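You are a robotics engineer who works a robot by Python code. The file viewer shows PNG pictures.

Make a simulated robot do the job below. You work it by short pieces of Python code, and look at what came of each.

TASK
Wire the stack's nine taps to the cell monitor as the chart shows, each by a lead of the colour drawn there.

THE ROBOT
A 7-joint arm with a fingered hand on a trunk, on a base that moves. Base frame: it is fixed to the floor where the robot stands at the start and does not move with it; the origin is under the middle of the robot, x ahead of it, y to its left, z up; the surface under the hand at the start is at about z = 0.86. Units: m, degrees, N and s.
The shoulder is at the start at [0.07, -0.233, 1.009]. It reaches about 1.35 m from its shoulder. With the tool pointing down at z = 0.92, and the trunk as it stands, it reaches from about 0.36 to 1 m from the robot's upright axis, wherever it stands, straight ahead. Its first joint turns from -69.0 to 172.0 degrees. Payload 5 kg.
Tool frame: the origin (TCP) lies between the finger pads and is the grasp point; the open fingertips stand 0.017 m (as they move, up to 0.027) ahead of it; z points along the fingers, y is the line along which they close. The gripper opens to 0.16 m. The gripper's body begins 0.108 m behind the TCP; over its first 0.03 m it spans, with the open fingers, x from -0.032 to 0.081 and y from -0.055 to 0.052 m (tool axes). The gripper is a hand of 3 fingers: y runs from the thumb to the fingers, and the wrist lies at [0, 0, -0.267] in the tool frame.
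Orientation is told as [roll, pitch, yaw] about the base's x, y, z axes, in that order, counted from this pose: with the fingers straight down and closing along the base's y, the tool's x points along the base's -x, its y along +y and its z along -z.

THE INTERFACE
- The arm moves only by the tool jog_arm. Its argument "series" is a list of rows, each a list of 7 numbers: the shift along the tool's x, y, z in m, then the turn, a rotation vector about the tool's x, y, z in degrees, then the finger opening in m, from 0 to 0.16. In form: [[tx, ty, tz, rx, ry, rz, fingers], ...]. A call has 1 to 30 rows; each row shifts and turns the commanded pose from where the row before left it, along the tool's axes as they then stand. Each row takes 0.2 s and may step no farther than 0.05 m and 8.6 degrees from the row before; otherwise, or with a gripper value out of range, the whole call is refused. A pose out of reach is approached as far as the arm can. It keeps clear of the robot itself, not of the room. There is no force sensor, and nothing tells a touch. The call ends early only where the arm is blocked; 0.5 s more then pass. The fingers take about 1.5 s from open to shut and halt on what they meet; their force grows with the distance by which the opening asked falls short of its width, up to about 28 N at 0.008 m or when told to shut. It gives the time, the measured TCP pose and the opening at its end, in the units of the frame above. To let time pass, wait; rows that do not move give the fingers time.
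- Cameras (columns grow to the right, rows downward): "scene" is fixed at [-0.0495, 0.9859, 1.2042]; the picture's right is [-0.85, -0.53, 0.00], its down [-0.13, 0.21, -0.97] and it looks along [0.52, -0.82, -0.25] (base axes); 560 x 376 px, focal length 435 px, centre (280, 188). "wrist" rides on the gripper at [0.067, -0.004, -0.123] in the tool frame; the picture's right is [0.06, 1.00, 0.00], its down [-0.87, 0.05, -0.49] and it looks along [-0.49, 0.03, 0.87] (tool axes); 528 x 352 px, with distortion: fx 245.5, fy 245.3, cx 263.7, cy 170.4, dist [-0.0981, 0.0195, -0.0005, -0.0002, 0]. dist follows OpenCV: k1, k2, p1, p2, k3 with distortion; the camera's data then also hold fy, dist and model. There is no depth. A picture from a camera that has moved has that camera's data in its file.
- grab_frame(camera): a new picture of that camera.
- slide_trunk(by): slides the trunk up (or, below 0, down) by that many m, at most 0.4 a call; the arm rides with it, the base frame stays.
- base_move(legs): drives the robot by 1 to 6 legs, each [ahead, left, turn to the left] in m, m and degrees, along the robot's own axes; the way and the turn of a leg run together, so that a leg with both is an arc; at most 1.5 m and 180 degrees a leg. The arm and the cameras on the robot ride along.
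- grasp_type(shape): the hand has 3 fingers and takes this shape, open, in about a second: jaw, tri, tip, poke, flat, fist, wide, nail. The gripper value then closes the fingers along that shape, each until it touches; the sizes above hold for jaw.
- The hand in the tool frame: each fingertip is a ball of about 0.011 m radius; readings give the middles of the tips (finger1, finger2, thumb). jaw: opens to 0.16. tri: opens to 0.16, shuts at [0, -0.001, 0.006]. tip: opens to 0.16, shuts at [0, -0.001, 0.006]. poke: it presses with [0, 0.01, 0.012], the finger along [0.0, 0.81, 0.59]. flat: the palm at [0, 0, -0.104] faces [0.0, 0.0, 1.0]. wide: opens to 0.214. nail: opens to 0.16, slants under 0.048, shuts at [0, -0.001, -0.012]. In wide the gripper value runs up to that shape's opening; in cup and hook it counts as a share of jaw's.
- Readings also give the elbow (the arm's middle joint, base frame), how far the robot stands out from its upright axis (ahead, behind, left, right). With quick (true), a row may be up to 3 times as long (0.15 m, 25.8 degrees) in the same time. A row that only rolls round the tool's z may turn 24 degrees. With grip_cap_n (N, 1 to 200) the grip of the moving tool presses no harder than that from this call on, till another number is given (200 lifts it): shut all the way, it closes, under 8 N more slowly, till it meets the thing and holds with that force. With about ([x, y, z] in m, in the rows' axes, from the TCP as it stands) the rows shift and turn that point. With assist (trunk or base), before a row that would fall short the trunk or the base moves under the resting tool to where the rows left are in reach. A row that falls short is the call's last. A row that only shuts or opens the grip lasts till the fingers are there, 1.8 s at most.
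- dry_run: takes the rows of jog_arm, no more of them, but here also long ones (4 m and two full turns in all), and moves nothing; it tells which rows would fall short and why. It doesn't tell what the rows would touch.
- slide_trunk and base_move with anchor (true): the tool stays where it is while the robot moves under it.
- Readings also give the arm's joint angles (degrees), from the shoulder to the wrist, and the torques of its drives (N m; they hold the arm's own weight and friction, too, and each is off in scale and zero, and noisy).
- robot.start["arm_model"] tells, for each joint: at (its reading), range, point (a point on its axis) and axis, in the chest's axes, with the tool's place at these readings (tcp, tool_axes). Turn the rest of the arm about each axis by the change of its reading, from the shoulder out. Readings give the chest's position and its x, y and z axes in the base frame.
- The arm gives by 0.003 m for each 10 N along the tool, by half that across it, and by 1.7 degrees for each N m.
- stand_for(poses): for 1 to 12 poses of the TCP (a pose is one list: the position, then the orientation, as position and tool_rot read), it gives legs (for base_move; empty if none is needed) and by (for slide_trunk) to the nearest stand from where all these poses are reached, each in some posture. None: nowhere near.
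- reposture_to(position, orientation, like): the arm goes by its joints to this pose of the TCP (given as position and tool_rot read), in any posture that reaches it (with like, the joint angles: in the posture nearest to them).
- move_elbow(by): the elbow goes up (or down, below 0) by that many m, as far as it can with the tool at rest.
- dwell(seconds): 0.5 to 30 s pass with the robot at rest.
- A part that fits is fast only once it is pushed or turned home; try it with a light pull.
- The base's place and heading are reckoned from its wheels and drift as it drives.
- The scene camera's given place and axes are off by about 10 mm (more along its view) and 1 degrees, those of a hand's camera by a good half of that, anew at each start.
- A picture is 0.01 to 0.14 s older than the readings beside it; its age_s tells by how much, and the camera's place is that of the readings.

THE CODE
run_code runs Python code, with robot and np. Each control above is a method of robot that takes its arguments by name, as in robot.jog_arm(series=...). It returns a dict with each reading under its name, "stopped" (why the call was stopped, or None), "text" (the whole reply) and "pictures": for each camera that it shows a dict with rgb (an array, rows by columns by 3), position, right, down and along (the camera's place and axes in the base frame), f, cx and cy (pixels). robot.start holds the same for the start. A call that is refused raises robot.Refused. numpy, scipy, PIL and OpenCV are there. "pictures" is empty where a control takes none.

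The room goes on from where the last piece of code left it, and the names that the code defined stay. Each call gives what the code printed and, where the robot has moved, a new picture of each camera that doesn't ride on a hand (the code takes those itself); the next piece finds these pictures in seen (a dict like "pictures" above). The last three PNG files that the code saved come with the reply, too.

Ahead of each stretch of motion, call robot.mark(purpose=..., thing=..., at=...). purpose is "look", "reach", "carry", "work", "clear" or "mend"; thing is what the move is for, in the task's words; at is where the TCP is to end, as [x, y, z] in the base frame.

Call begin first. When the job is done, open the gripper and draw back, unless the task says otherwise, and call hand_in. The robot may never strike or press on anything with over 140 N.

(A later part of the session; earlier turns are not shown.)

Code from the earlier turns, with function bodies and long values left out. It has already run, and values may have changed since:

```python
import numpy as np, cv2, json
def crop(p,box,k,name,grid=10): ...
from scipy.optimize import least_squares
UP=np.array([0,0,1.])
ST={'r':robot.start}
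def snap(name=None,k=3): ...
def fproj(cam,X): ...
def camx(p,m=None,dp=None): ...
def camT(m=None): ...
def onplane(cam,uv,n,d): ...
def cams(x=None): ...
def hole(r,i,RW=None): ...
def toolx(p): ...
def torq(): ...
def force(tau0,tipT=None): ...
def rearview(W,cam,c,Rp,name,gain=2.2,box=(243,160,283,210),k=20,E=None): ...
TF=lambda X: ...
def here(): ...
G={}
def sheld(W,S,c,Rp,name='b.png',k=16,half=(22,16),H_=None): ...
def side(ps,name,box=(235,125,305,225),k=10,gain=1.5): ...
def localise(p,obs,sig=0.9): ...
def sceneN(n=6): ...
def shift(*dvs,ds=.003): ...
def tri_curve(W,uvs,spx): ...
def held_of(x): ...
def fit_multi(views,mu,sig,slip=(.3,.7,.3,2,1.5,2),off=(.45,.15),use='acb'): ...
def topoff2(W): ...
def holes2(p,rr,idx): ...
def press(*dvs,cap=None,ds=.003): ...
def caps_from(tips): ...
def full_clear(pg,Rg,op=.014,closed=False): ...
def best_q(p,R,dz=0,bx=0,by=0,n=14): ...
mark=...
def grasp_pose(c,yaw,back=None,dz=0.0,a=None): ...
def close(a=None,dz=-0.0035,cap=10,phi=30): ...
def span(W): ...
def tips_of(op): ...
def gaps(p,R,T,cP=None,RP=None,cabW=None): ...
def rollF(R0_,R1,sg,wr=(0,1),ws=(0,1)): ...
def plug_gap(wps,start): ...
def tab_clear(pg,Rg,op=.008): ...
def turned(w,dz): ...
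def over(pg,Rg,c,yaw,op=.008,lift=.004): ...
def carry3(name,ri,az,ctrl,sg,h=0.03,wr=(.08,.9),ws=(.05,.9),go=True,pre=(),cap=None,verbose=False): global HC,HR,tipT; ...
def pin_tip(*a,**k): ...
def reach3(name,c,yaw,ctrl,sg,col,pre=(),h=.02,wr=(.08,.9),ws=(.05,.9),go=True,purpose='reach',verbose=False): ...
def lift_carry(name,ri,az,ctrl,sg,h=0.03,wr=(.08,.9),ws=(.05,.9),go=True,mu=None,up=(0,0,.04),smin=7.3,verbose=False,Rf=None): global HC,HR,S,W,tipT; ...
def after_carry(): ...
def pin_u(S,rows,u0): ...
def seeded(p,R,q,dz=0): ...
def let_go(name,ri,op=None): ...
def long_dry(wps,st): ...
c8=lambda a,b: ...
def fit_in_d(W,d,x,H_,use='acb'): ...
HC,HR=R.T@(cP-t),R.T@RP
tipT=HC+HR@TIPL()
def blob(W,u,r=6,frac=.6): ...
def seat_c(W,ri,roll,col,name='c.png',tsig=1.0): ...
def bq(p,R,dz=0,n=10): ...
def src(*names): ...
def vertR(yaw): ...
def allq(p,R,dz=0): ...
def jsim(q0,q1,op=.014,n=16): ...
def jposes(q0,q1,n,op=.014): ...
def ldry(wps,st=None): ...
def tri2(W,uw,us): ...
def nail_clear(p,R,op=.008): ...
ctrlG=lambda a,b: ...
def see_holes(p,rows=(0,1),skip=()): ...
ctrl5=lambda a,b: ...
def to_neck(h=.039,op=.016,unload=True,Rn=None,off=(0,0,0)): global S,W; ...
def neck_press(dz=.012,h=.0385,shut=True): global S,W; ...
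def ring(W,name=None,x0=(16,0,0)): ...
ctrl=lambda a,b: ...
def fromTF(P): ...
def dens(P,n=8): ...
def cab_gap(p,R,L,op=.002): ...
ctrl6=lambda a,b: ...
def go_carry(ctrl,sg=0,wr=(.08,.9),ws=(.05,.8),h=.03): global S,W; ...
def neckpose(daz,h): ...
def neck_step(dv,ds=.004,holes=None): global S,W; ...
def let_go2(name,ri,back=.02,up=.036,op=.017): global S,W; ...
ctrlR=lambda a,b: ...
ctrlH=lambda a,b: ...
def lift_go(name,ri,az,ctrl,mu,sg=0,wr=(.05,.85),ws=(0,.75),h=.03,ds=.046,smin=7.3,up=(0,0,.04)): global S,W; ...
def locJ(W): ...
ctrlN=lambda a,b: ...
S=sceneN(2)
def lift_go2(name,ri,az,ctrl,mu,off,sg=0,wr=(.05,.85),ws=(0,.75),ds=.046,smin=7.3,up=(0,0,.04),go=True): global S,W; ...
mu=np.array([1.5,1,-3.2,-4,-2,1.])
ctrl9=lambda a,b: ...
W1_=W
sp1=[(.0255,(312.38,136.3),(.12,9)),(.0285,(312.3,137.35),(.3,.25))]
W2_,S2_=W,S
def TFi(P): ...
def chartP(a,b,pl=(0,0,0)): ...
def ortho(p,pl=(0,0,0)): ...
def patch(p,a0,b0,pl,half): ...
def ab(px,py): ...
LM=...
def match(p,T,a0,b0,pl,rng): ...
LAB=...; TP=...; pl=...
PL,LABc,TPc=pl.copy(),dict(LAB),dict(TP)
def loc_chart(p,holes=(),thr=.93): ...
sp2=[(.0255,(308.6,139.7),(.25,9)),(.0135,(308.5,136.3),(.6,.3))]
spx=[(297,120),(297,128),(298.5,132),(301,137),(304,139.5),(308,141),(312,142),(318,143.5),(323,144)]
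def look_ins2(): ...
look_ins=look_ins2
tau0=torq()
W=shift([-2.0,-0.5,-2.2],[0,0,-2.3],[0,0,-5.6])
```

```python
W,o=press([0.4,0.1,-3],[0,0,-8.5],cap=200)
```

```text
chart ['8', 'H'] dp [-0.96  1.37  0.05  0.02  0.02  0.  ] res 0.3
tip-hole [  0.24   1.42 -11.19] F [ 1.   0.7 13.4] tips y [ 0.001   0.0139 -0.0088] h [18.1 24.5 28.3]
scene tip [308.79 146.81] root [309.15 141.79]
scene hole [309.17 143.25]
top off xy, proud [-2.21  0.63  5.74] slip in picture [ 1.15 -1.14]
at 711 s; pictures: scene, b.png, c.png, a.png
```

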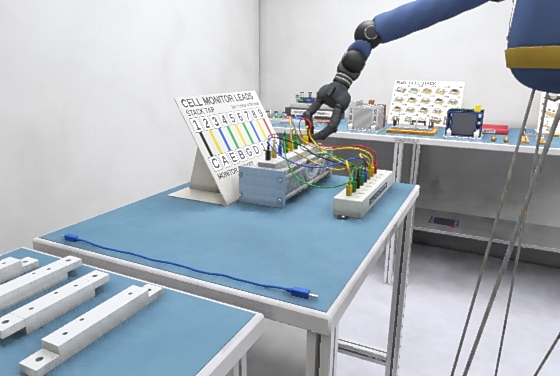

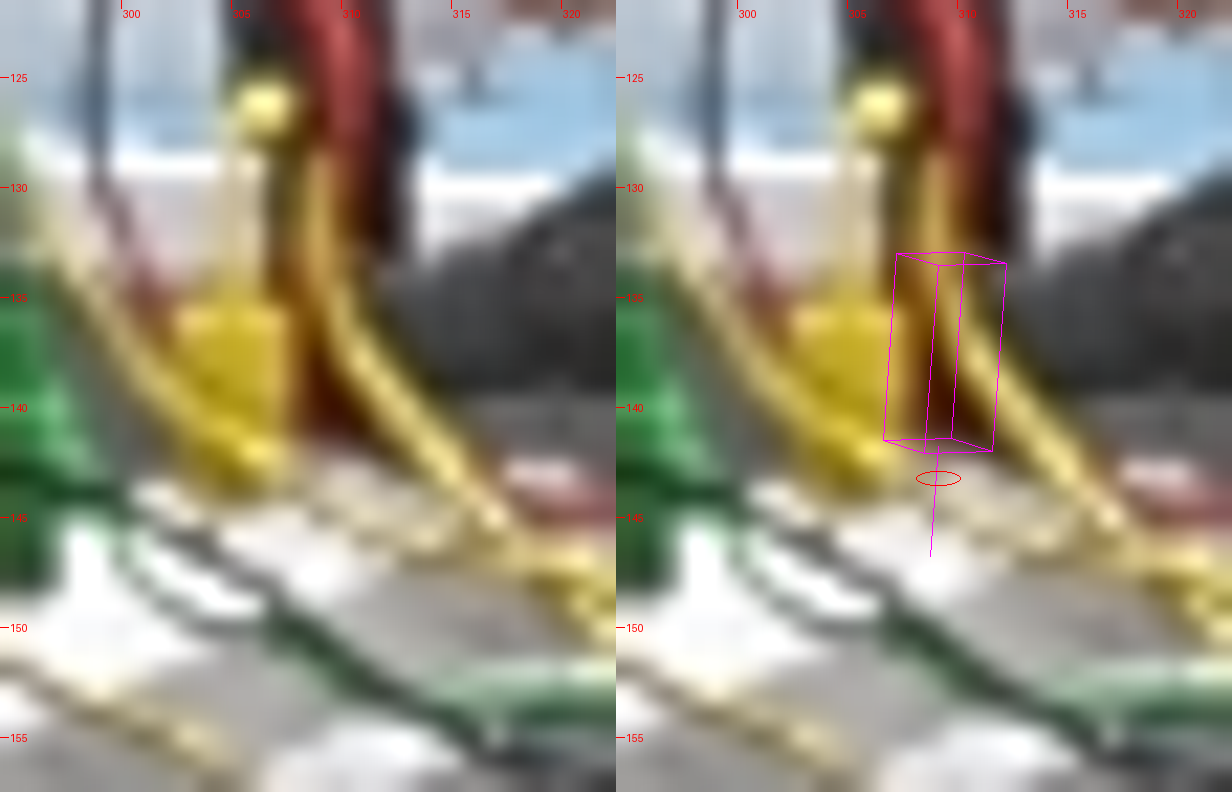

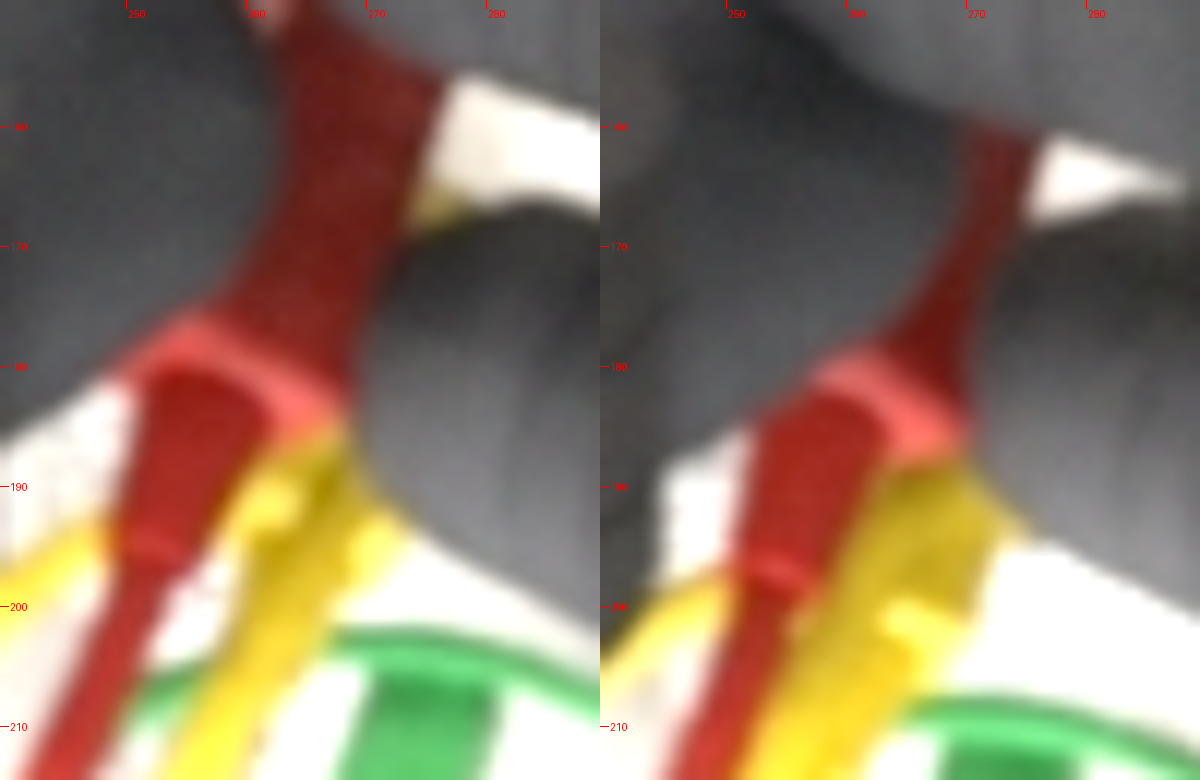

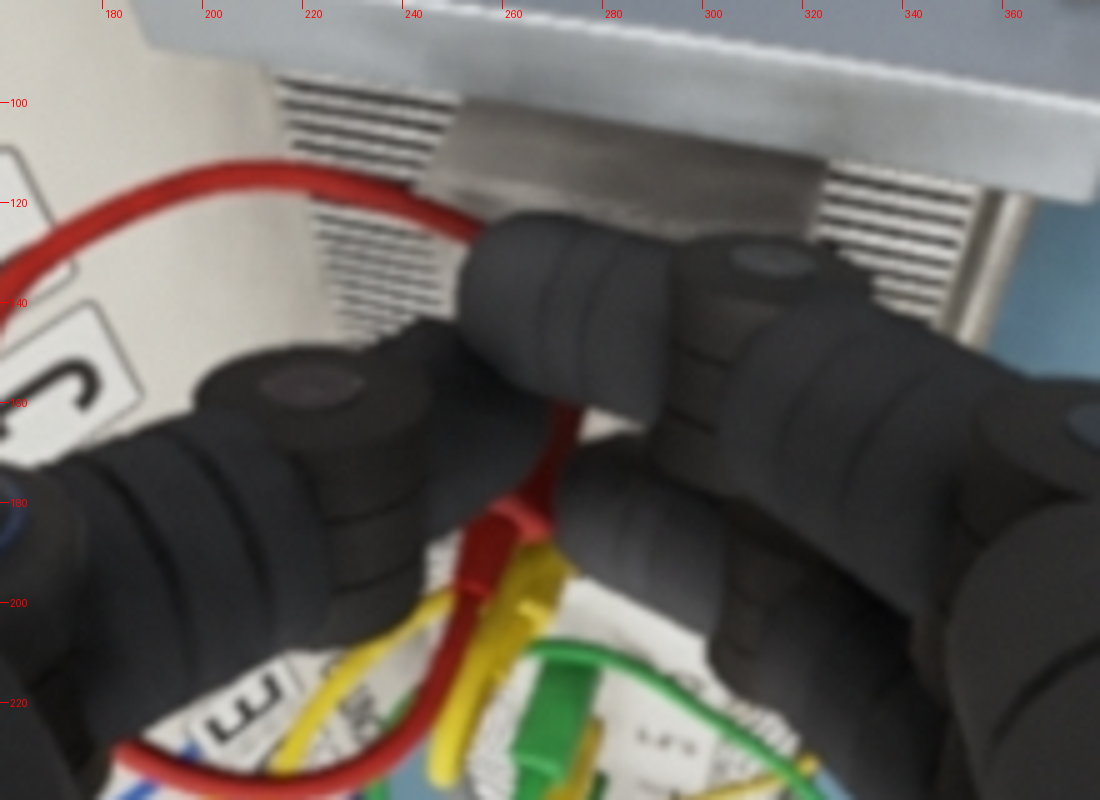

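```python
W,o=press([0.5,0.0,-3],[0,0,-5.6])
```

```text
chart ['7', '8', 'H'] dp [-0.34  0.4   0.57 -0.03 -0.04  0.05] res 1.7
tip-hole [ -0.68  -3.47 -20.6 ] F [-5.9 -4.8 12.6] tips y [ 0.0017  0.0077 -0.0088] h [ 8.2 18.7 17.2]
scene tip [309.71 149.54] root [310.05 144.56]
scene hole [309.17 143.25]
top off xy, proud [ 0.16 -5.21 -4.93] slip in picture [-2.25  0.4 ]
at 713 s; pictures: scene, b.png, c.png, a.png
```

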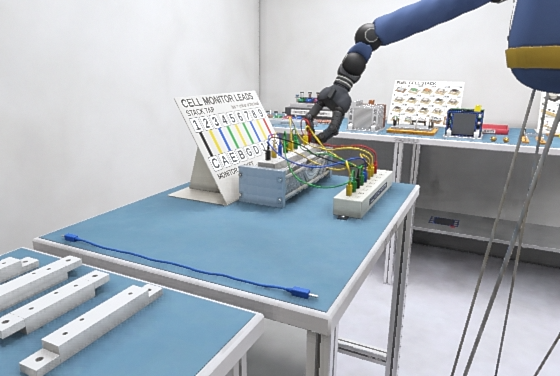

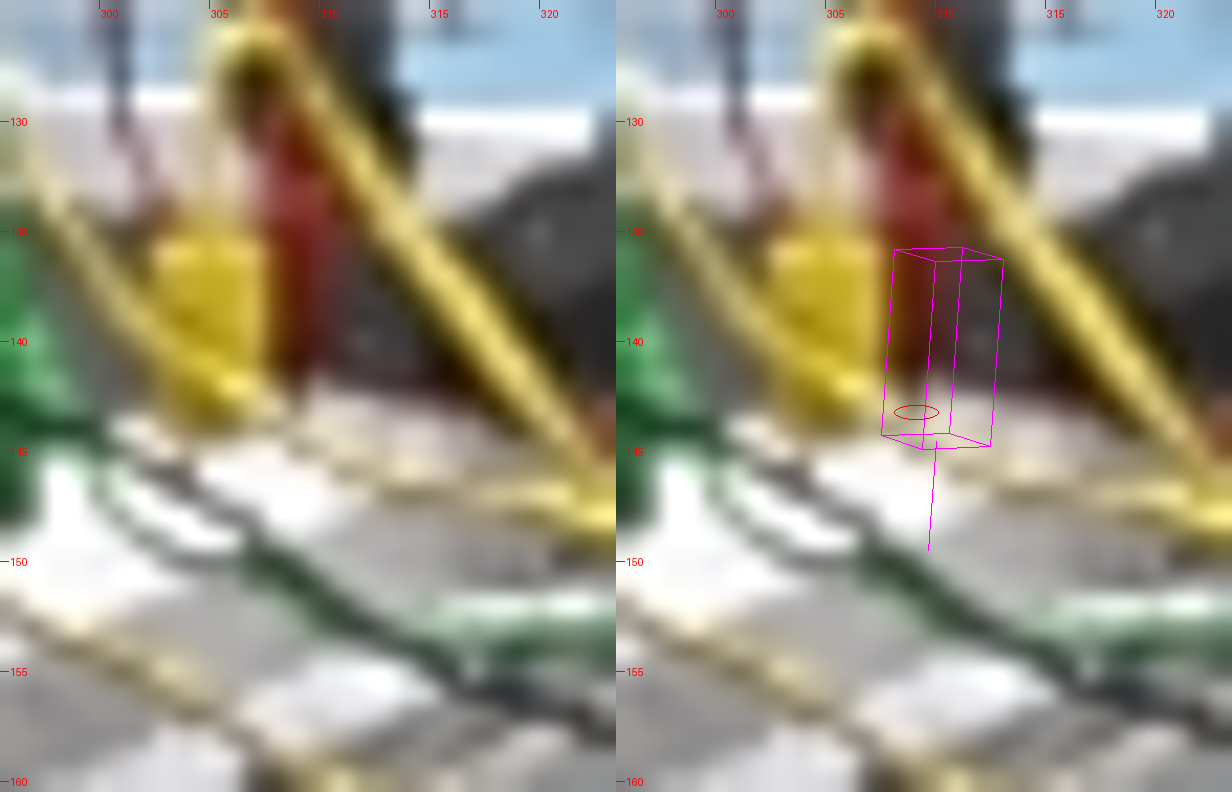

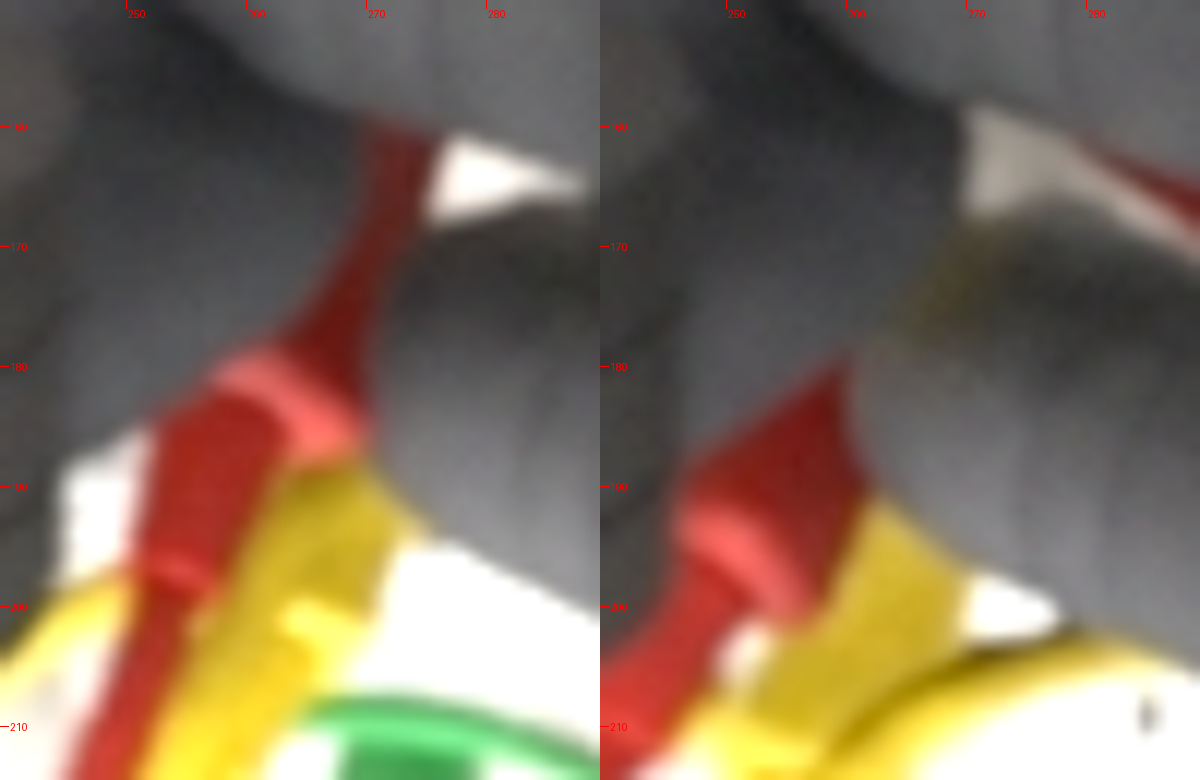

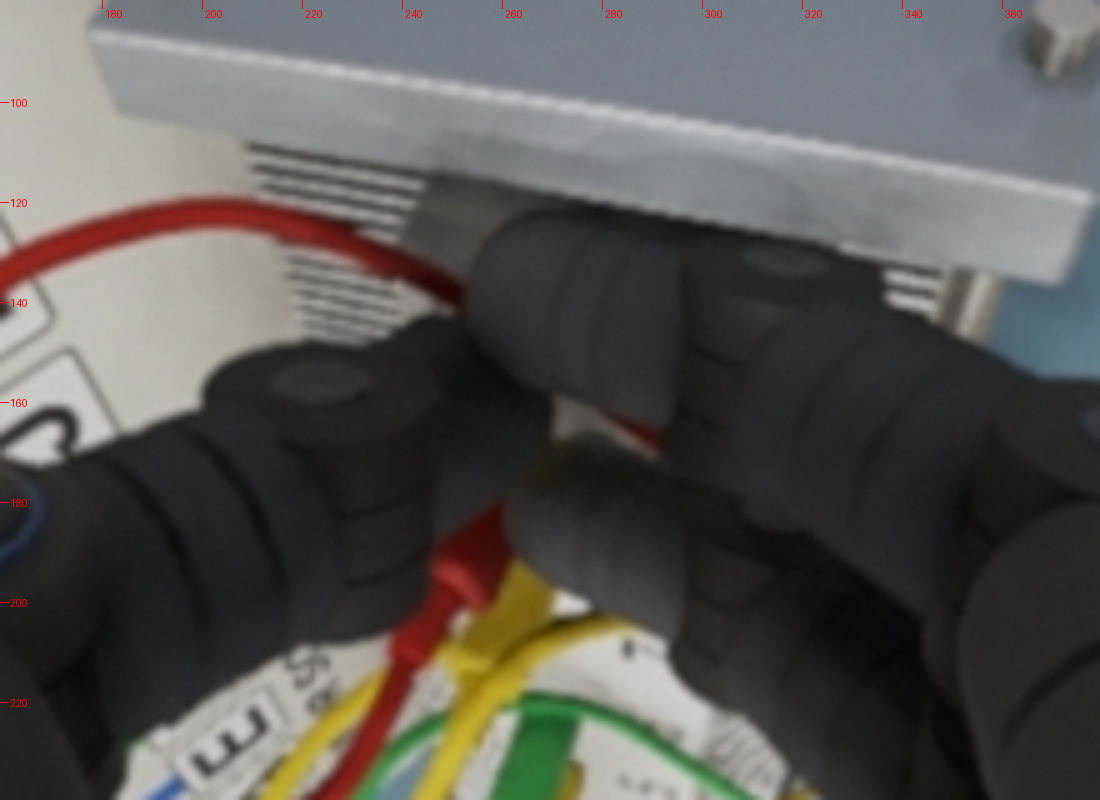

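```python
localise0=localise
def localise(p,obs,sig=0.9):
    if G['ri'][0]==0: loc_chart(p,[o for o in obs if o[0]==0])
    else: localise0(p,obs,sig)
mark('mend','red lead into tap 9',G['H']+[0,0,.035])
W=to_neck(h=.042); print(np.array(ST['r']['fingertips'])*1e3)
u=fproj(cams(),G['H'])[0].round().astype(int); crop(S,(u[0]-22,u[1]-34,u[0]+26,u[1]+8),20,'b.png',grid=5); crop(W,(180,70,360,230),6,'c.png',grid=20)
```

```text
shift [ 3.8 10.4 26.1]
chart ['8', 'H'] dp [-0.2   0.67  0.81  0.   -0.02  0.01] res 0.2
mid-hole [ 2.   3.8 41.7] F [ 0.1  0.  -0.5]
[[ 15.8  22.5   7.5]
 [-14.6  19.8   7. ]
 [  0.6 -19.8   5. ]]
at 715 s; pictures: scene, a.png, b.png, c.png
```

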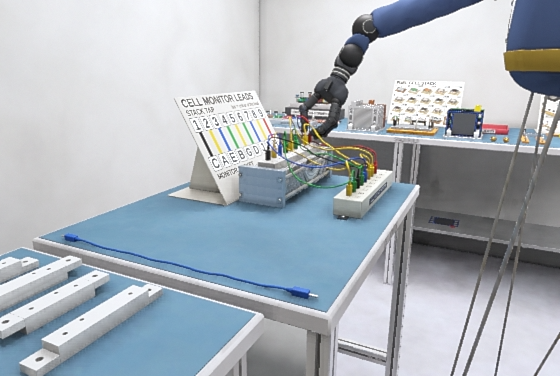

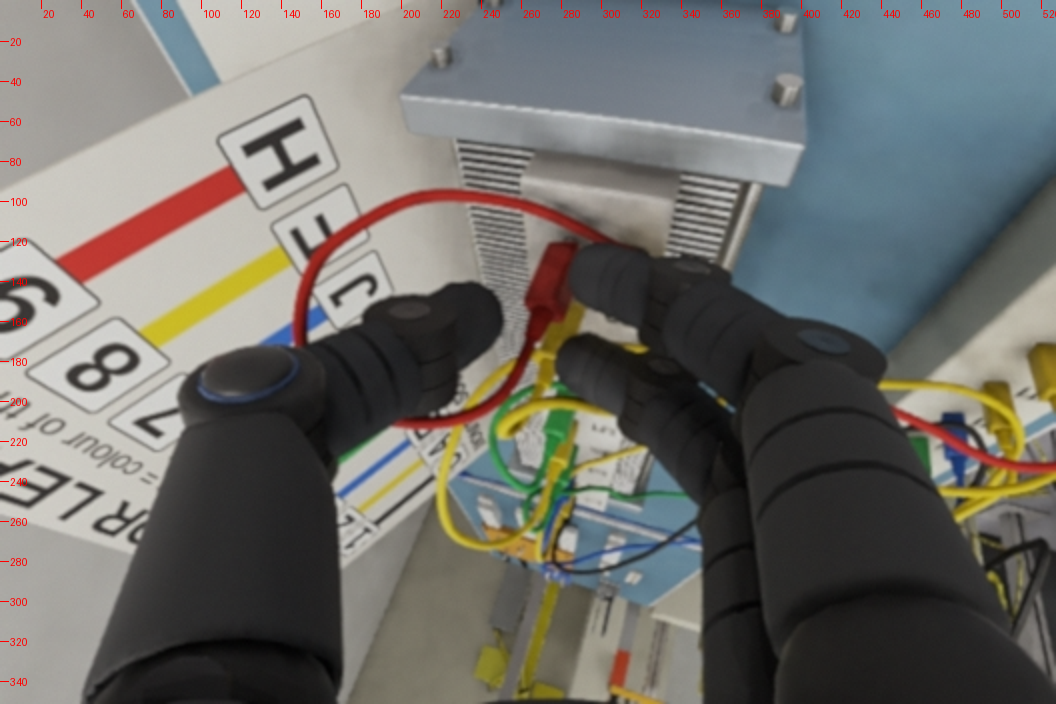

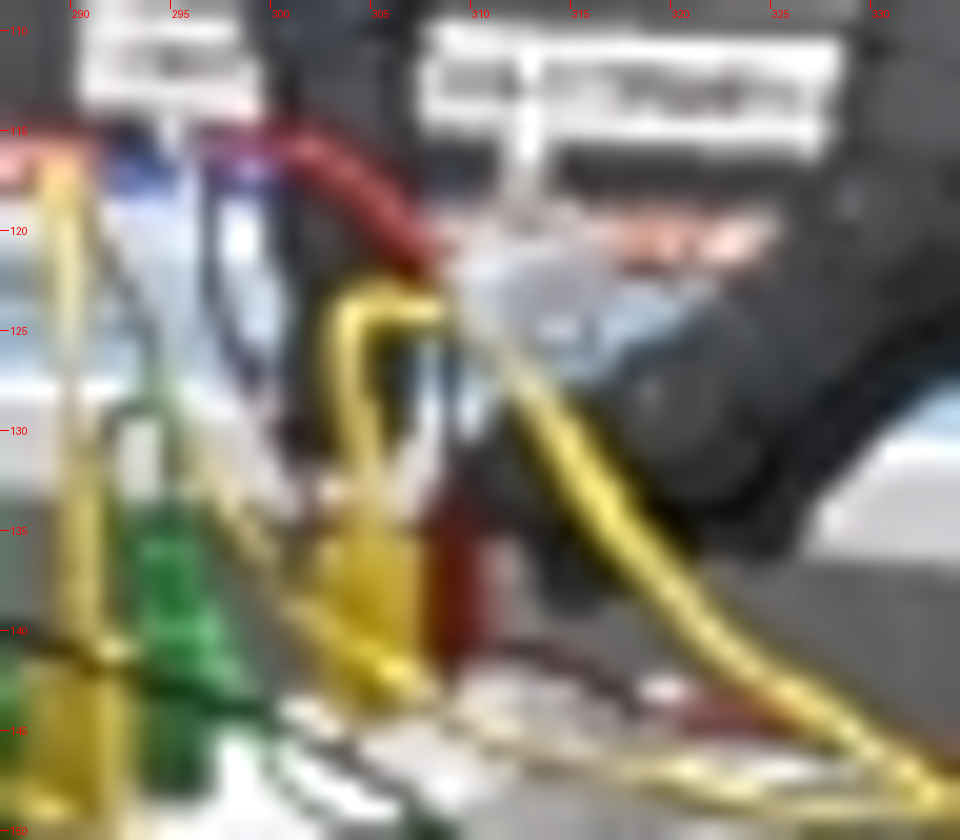

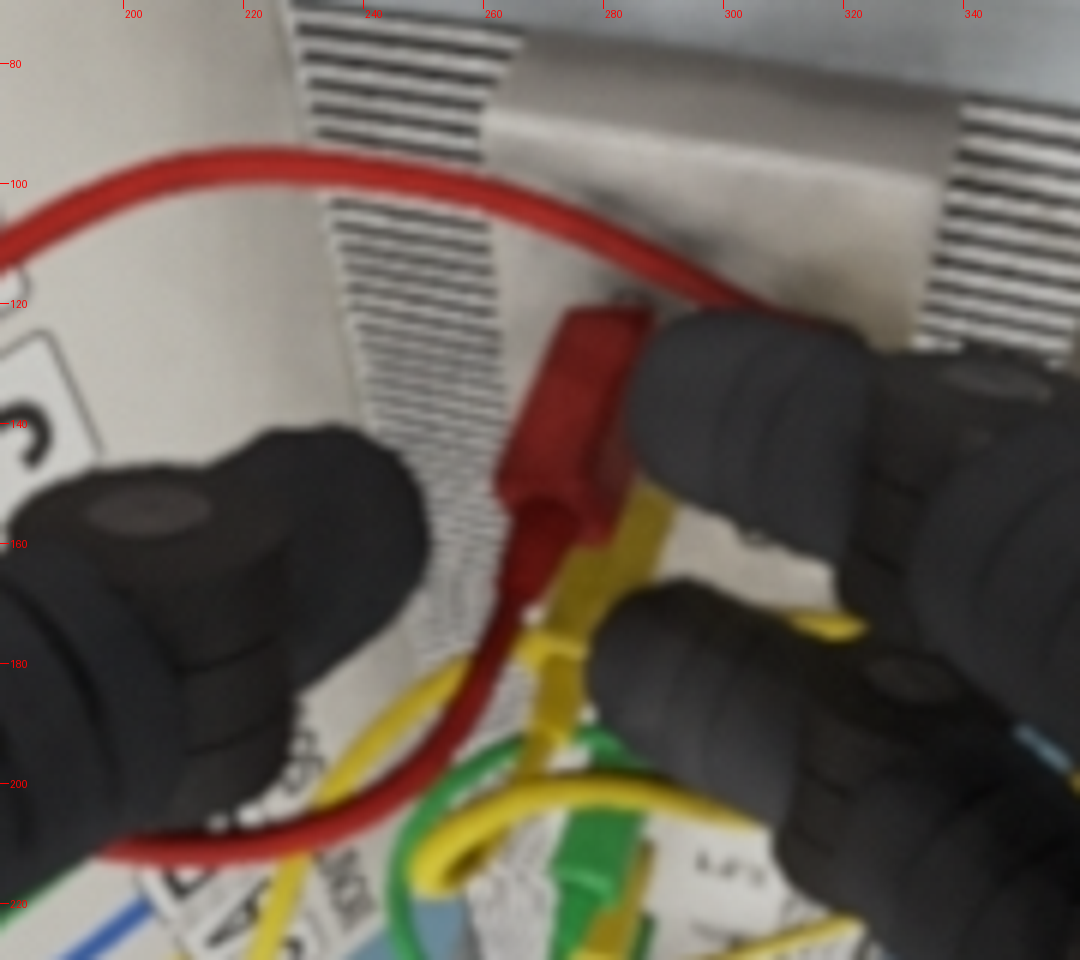

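```python
mark('work','red lead into tap 9',G['H']+[0,0,.03])
tau0=torq(); W=neck_press(dz=.0155,h=.0425)
```

```text
chart ['7', '8', 'J', 'H'] dp [ 1.42 -0.76 -0.18  0.    0.   -0.04] res 1.8
tips-hole [[3.6, -21.1, 28.0], [-5.8, 7.1, 37.8], [10.1, -7.1, 36.3]] F [ 1.   2.7 24.4] op 0.0001
at 717 s; pictures: scene, b.png, c.png
```

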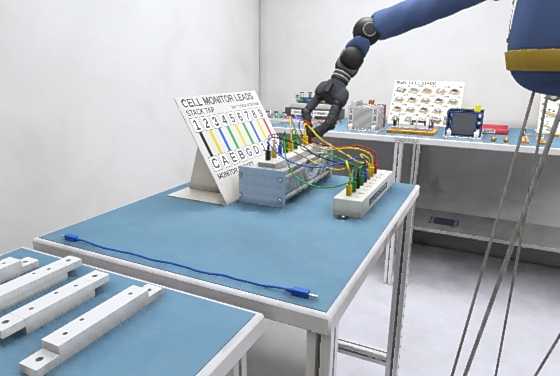

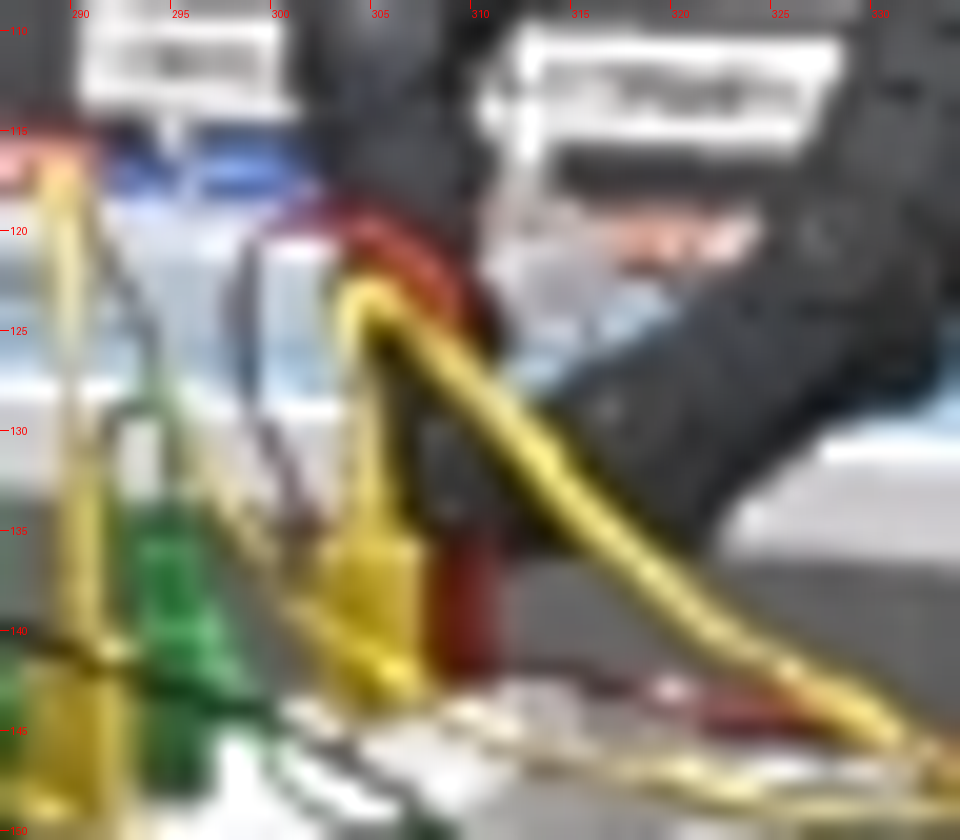

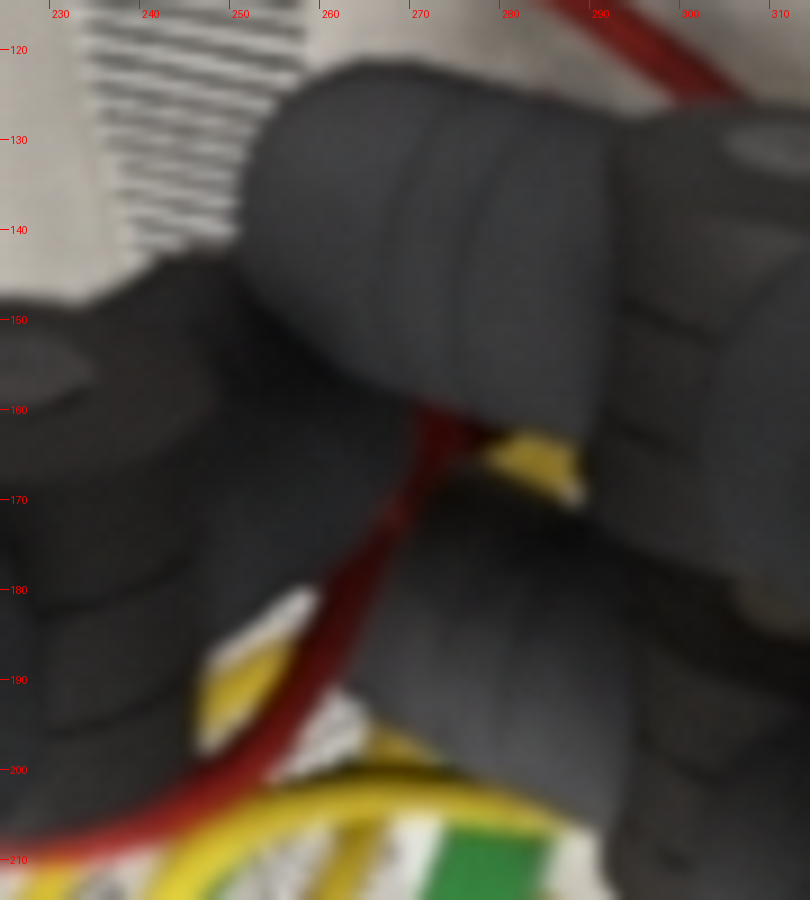

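```python
def prof(S):
    f=S['f32']
    for v in range(132,146): print(v,f[v,307:313,1].round().astype(int),(f[v,307:313,0]-f[v,307:313,1]).round().astype(int))
prof(sceneN(4)); print([fproj(cams(),hole(0,i)+[0,0,h])[0].round(2) for i in (5,7,8) for h in (0,.027)])
W=neck_step([0,0.3,-3.2]); prof(S)
```

```text
132 [46 60 56 59 45 57] [7 2 0 1 4 8]
133 [50 54 54 51 50 34] [9 3 1 2 3 5]
134 [45 56 71 51 46 42] [12  7  5  8  8  6]
135 [97 42 36 35 45 30] [17 15 17 21 19 12]
136 [192  82  28  32  43  32] [24 27 34 39 33 19]
137 [168  69  28  35  57  66] [29 37 49 54 42 22]
138 [160  64  28  39  66  99] [32 43 57 60 44 20]
139 [157  64  34  40  65 100] [34 46 60 61 45 20]
140 [151  64  32  38  65  99] [32 46 60 62 45 21]
141 [152  62  30  34  51  85] [29 42 56 59 44 23]
142 [204  96  37  30  47  80] [26 35 46 48 37 21]
143 [190 144 101 110 119 178] [22 25 29 29 22 14]
144 [158 152 202 246 214 204] [16 16 16  9 12  8]
145 [216 214 168 190 224 238] [8 8 8 9 8 9]
[array([295.34, 148.75]), array([295.5 , 139.65]), array([304.77, 145.  ]), array([304.98, 136.3 ]), array([309.17, 143.25]), array([309.39, 134.74])]
chart ['7', '8', 'J', 'H'] dp [ 0.23  0.2   0.65  0.03 -0.   -0.03] res 1.9
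tips-hole [[3.8, -21.0, 27.5], [-5.6, 7.2, 37.3], [10.3, -6.9, 35.9]] mid [ 2.1  0.4 35.4] F [-4.   3.4 33. ] op 0.0001
132 [46 56 53 58 45 70] [ 7  2  0  2  5 10]
133 [51 52 51 51 50 36] [9 3 1 2 3 7]
134 [45 51 63 50 47 42] [12  8  6  7  8  8]
135 [96 42 34 34 48 33] [17 16 18 20 19 12]
136 [191  82  28  31  42  32] [23 27 34 39 33 18]
137 [168  70  33  32  41  60] [29 38 50 54 42 21]
138 [160  63  28  38  64  98] [34 45 59 60 44 20]
139 [162  66  32  39  66  99] [36 48 61 62 44 20]
140 [154  63  30  37  64  99] [34 47 61 62 45 21]
141 [152  61  29  34  52  84] [30 43 57 60 45 23]
142 [203  95  36  30  47  80] [26 36 46 48 37 21]
143 [190 144 101 110 119 180] [22 25 29 28 22 13]
144 [159 153 202 247 215 206] [15 15 15  8 11  8]
145 [216 215 169 191 225 239] [8 7 8 8 8 9]
at 717 s; pictures: scene, a.png, b.png, c.png
```

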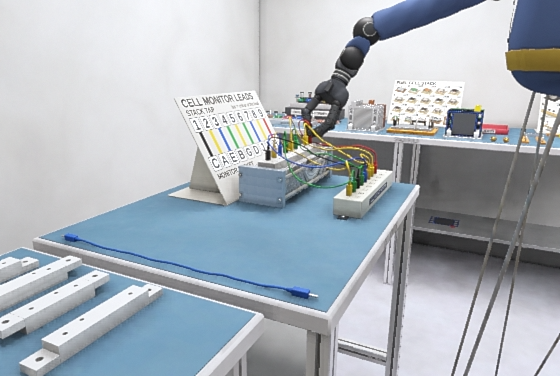

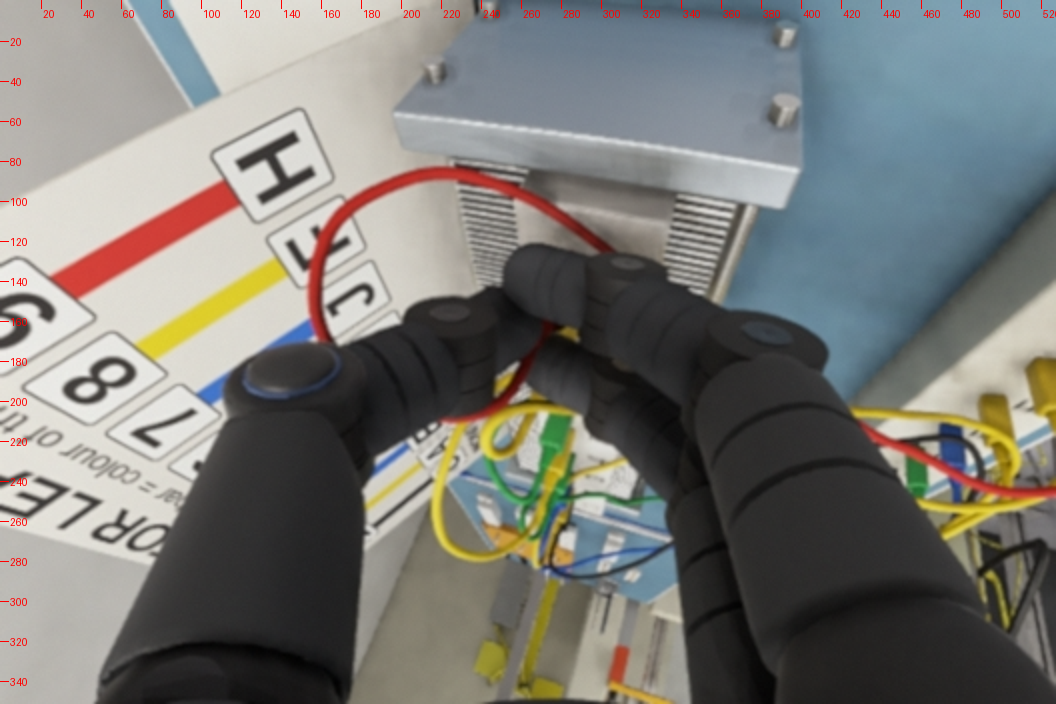

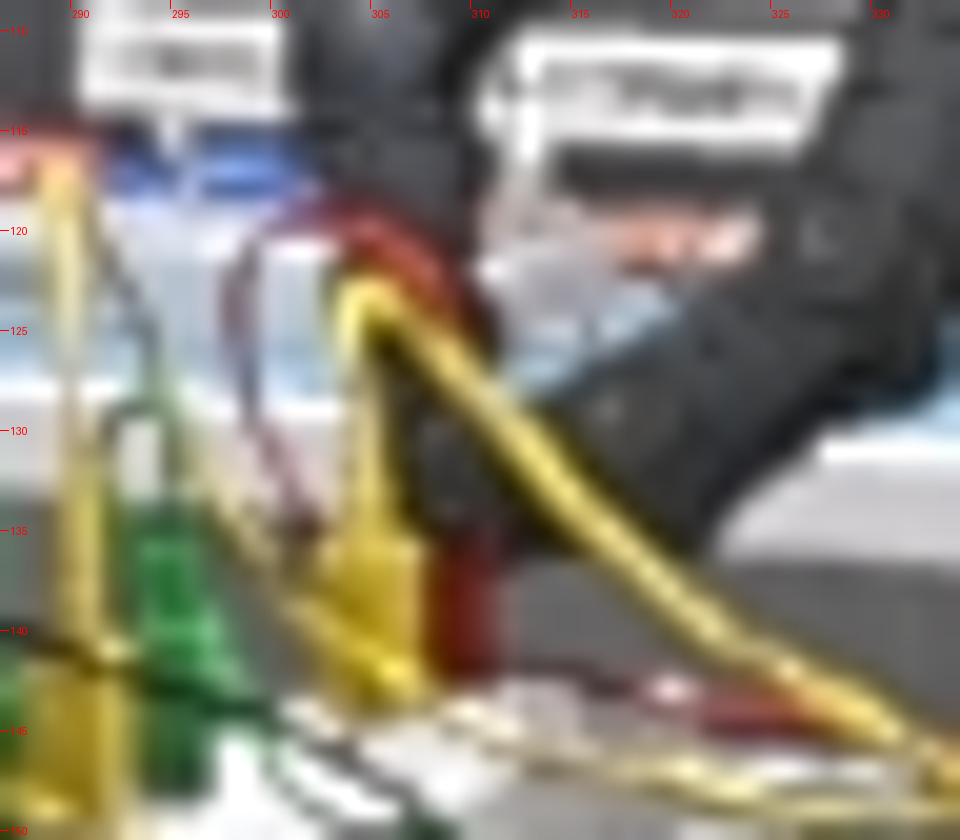

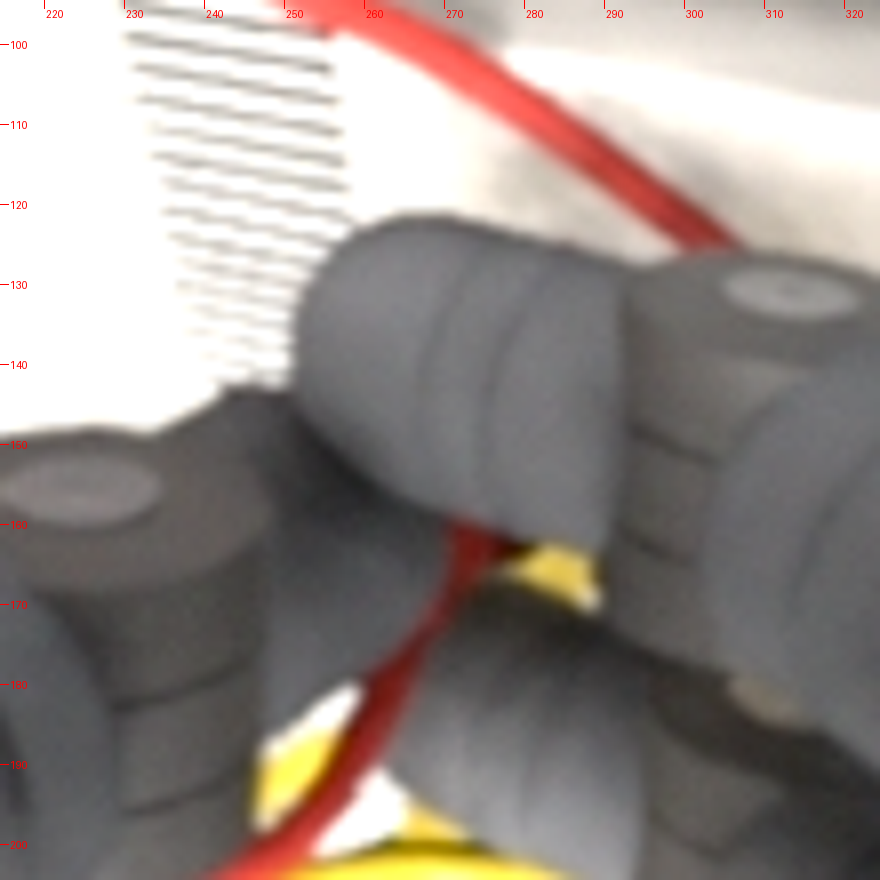

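```python
W=neck_step([0,-0.5,14.5],ds=.005); prof(S)
```

```text
chart ['7', '8', 'H'] dp [ 0.74 -0.05  0.04  0.01  0.02 -0.03] res 0.7
tips-hole [[1.7, -20.9, 28.5], [-7.6, 6.2, 38.4], [9.0, -7.5, 38.0]] mid [ 0.8 -0.1 37.5] F [ 3.6 -0.6 -6.2] op 0.0001
132 [30 56 53 62 55 42] [7 2 0 0 3 7]
133 [44 46 50 55 56 48] [10  5  2  2  3  5]
134 [49 36 50 60 54 58] [15 11  9  8  6  6]
135 [95 62 36 39 42 33] [22 22 22 22 18 11]
136 [178  94  31  34  40  34] [28 34 41 42 34 20]
137 [173  87  38  36  41  70] [32 44 56 58 46 25]
138 [166  87  40  40  58 105] [35 48 63 66 50 26]
139 [156  78  37  38  55 100] [37 51 66 68 50 24]
140 [146  70  31  36  55  99] [36 50 65 67 50 24]
141 [169  78  33  35  52  85] [31 46 60 63 48 24]
142 [228 110  41  34  48  82] [26 38 49 50 38 22]
143 [193 154 103 110 121 184] [21 26 31 31 23 14]
144 [158 152 196 242 208 205] [16 16 17 14 12  9]
145 [217 213 166 173 204 223] [ 8  8  8  9 10 10]
at 718 s; pictures: scene, a.png, b.png, c.png
```

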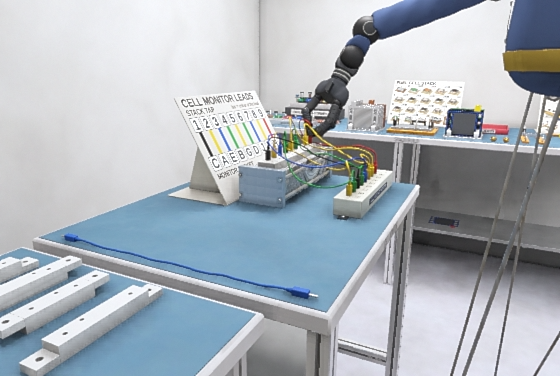

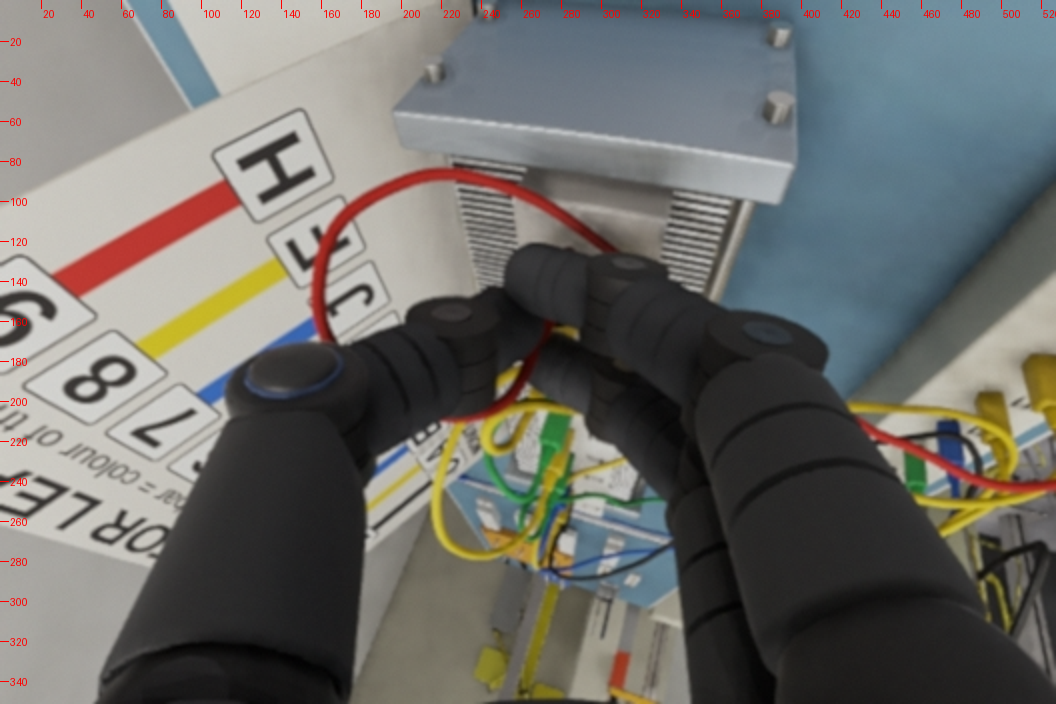

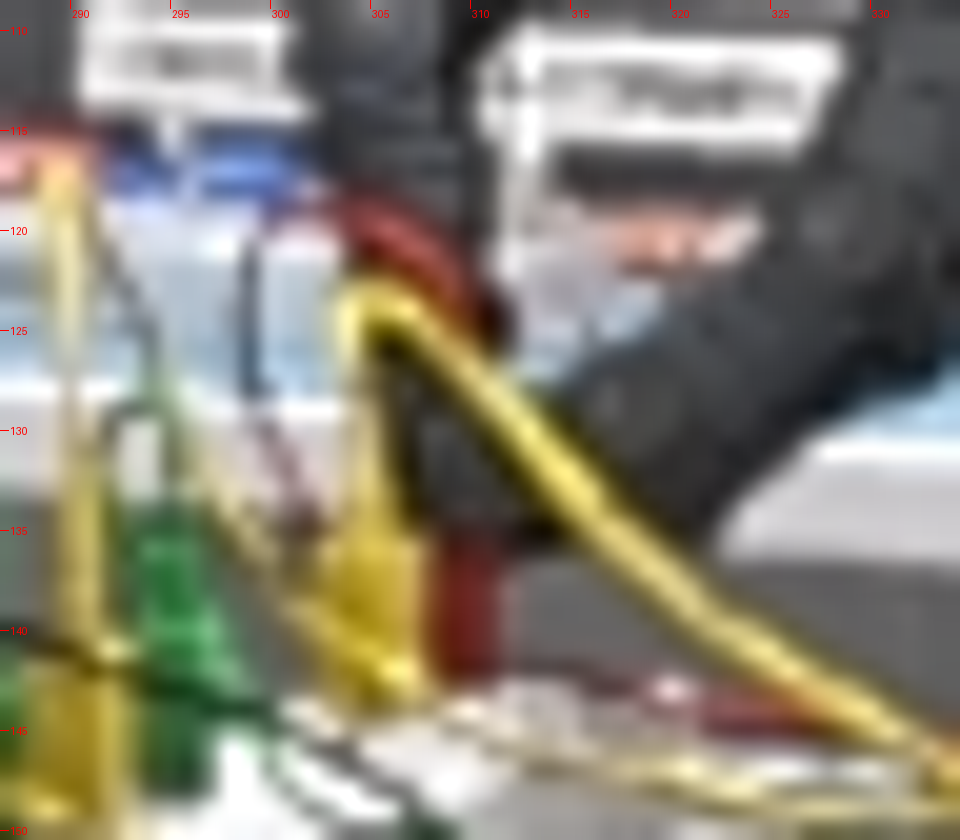

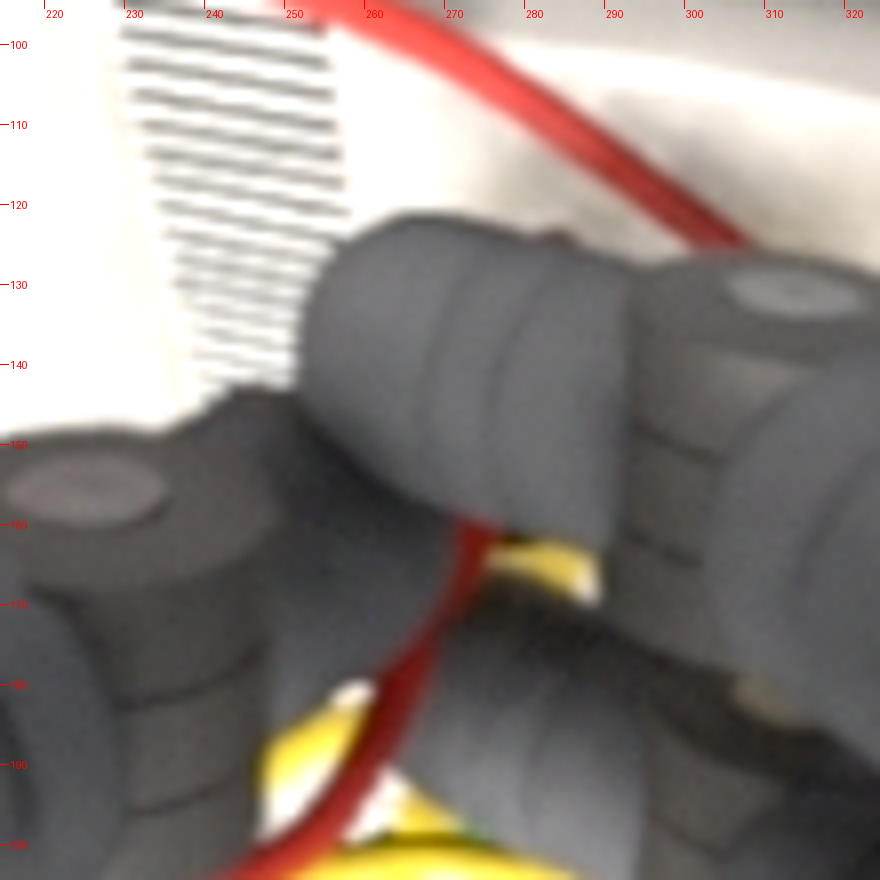

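```python
y=let_go2('red lead in tap 9',(0,8),back=.04,up=.036)
```

```text
chart ['8', '9', 'H'] dp [-0.92  0.29 -0.27  0.01  0.02  0.  ] res 0.4
(0, 8) z 0.12 roll 32 tilt -0.3 -0.4 bias -0.36 n 44 score 0.17
at 720 s; pictures: scene, b.png, a.png, c.png
```

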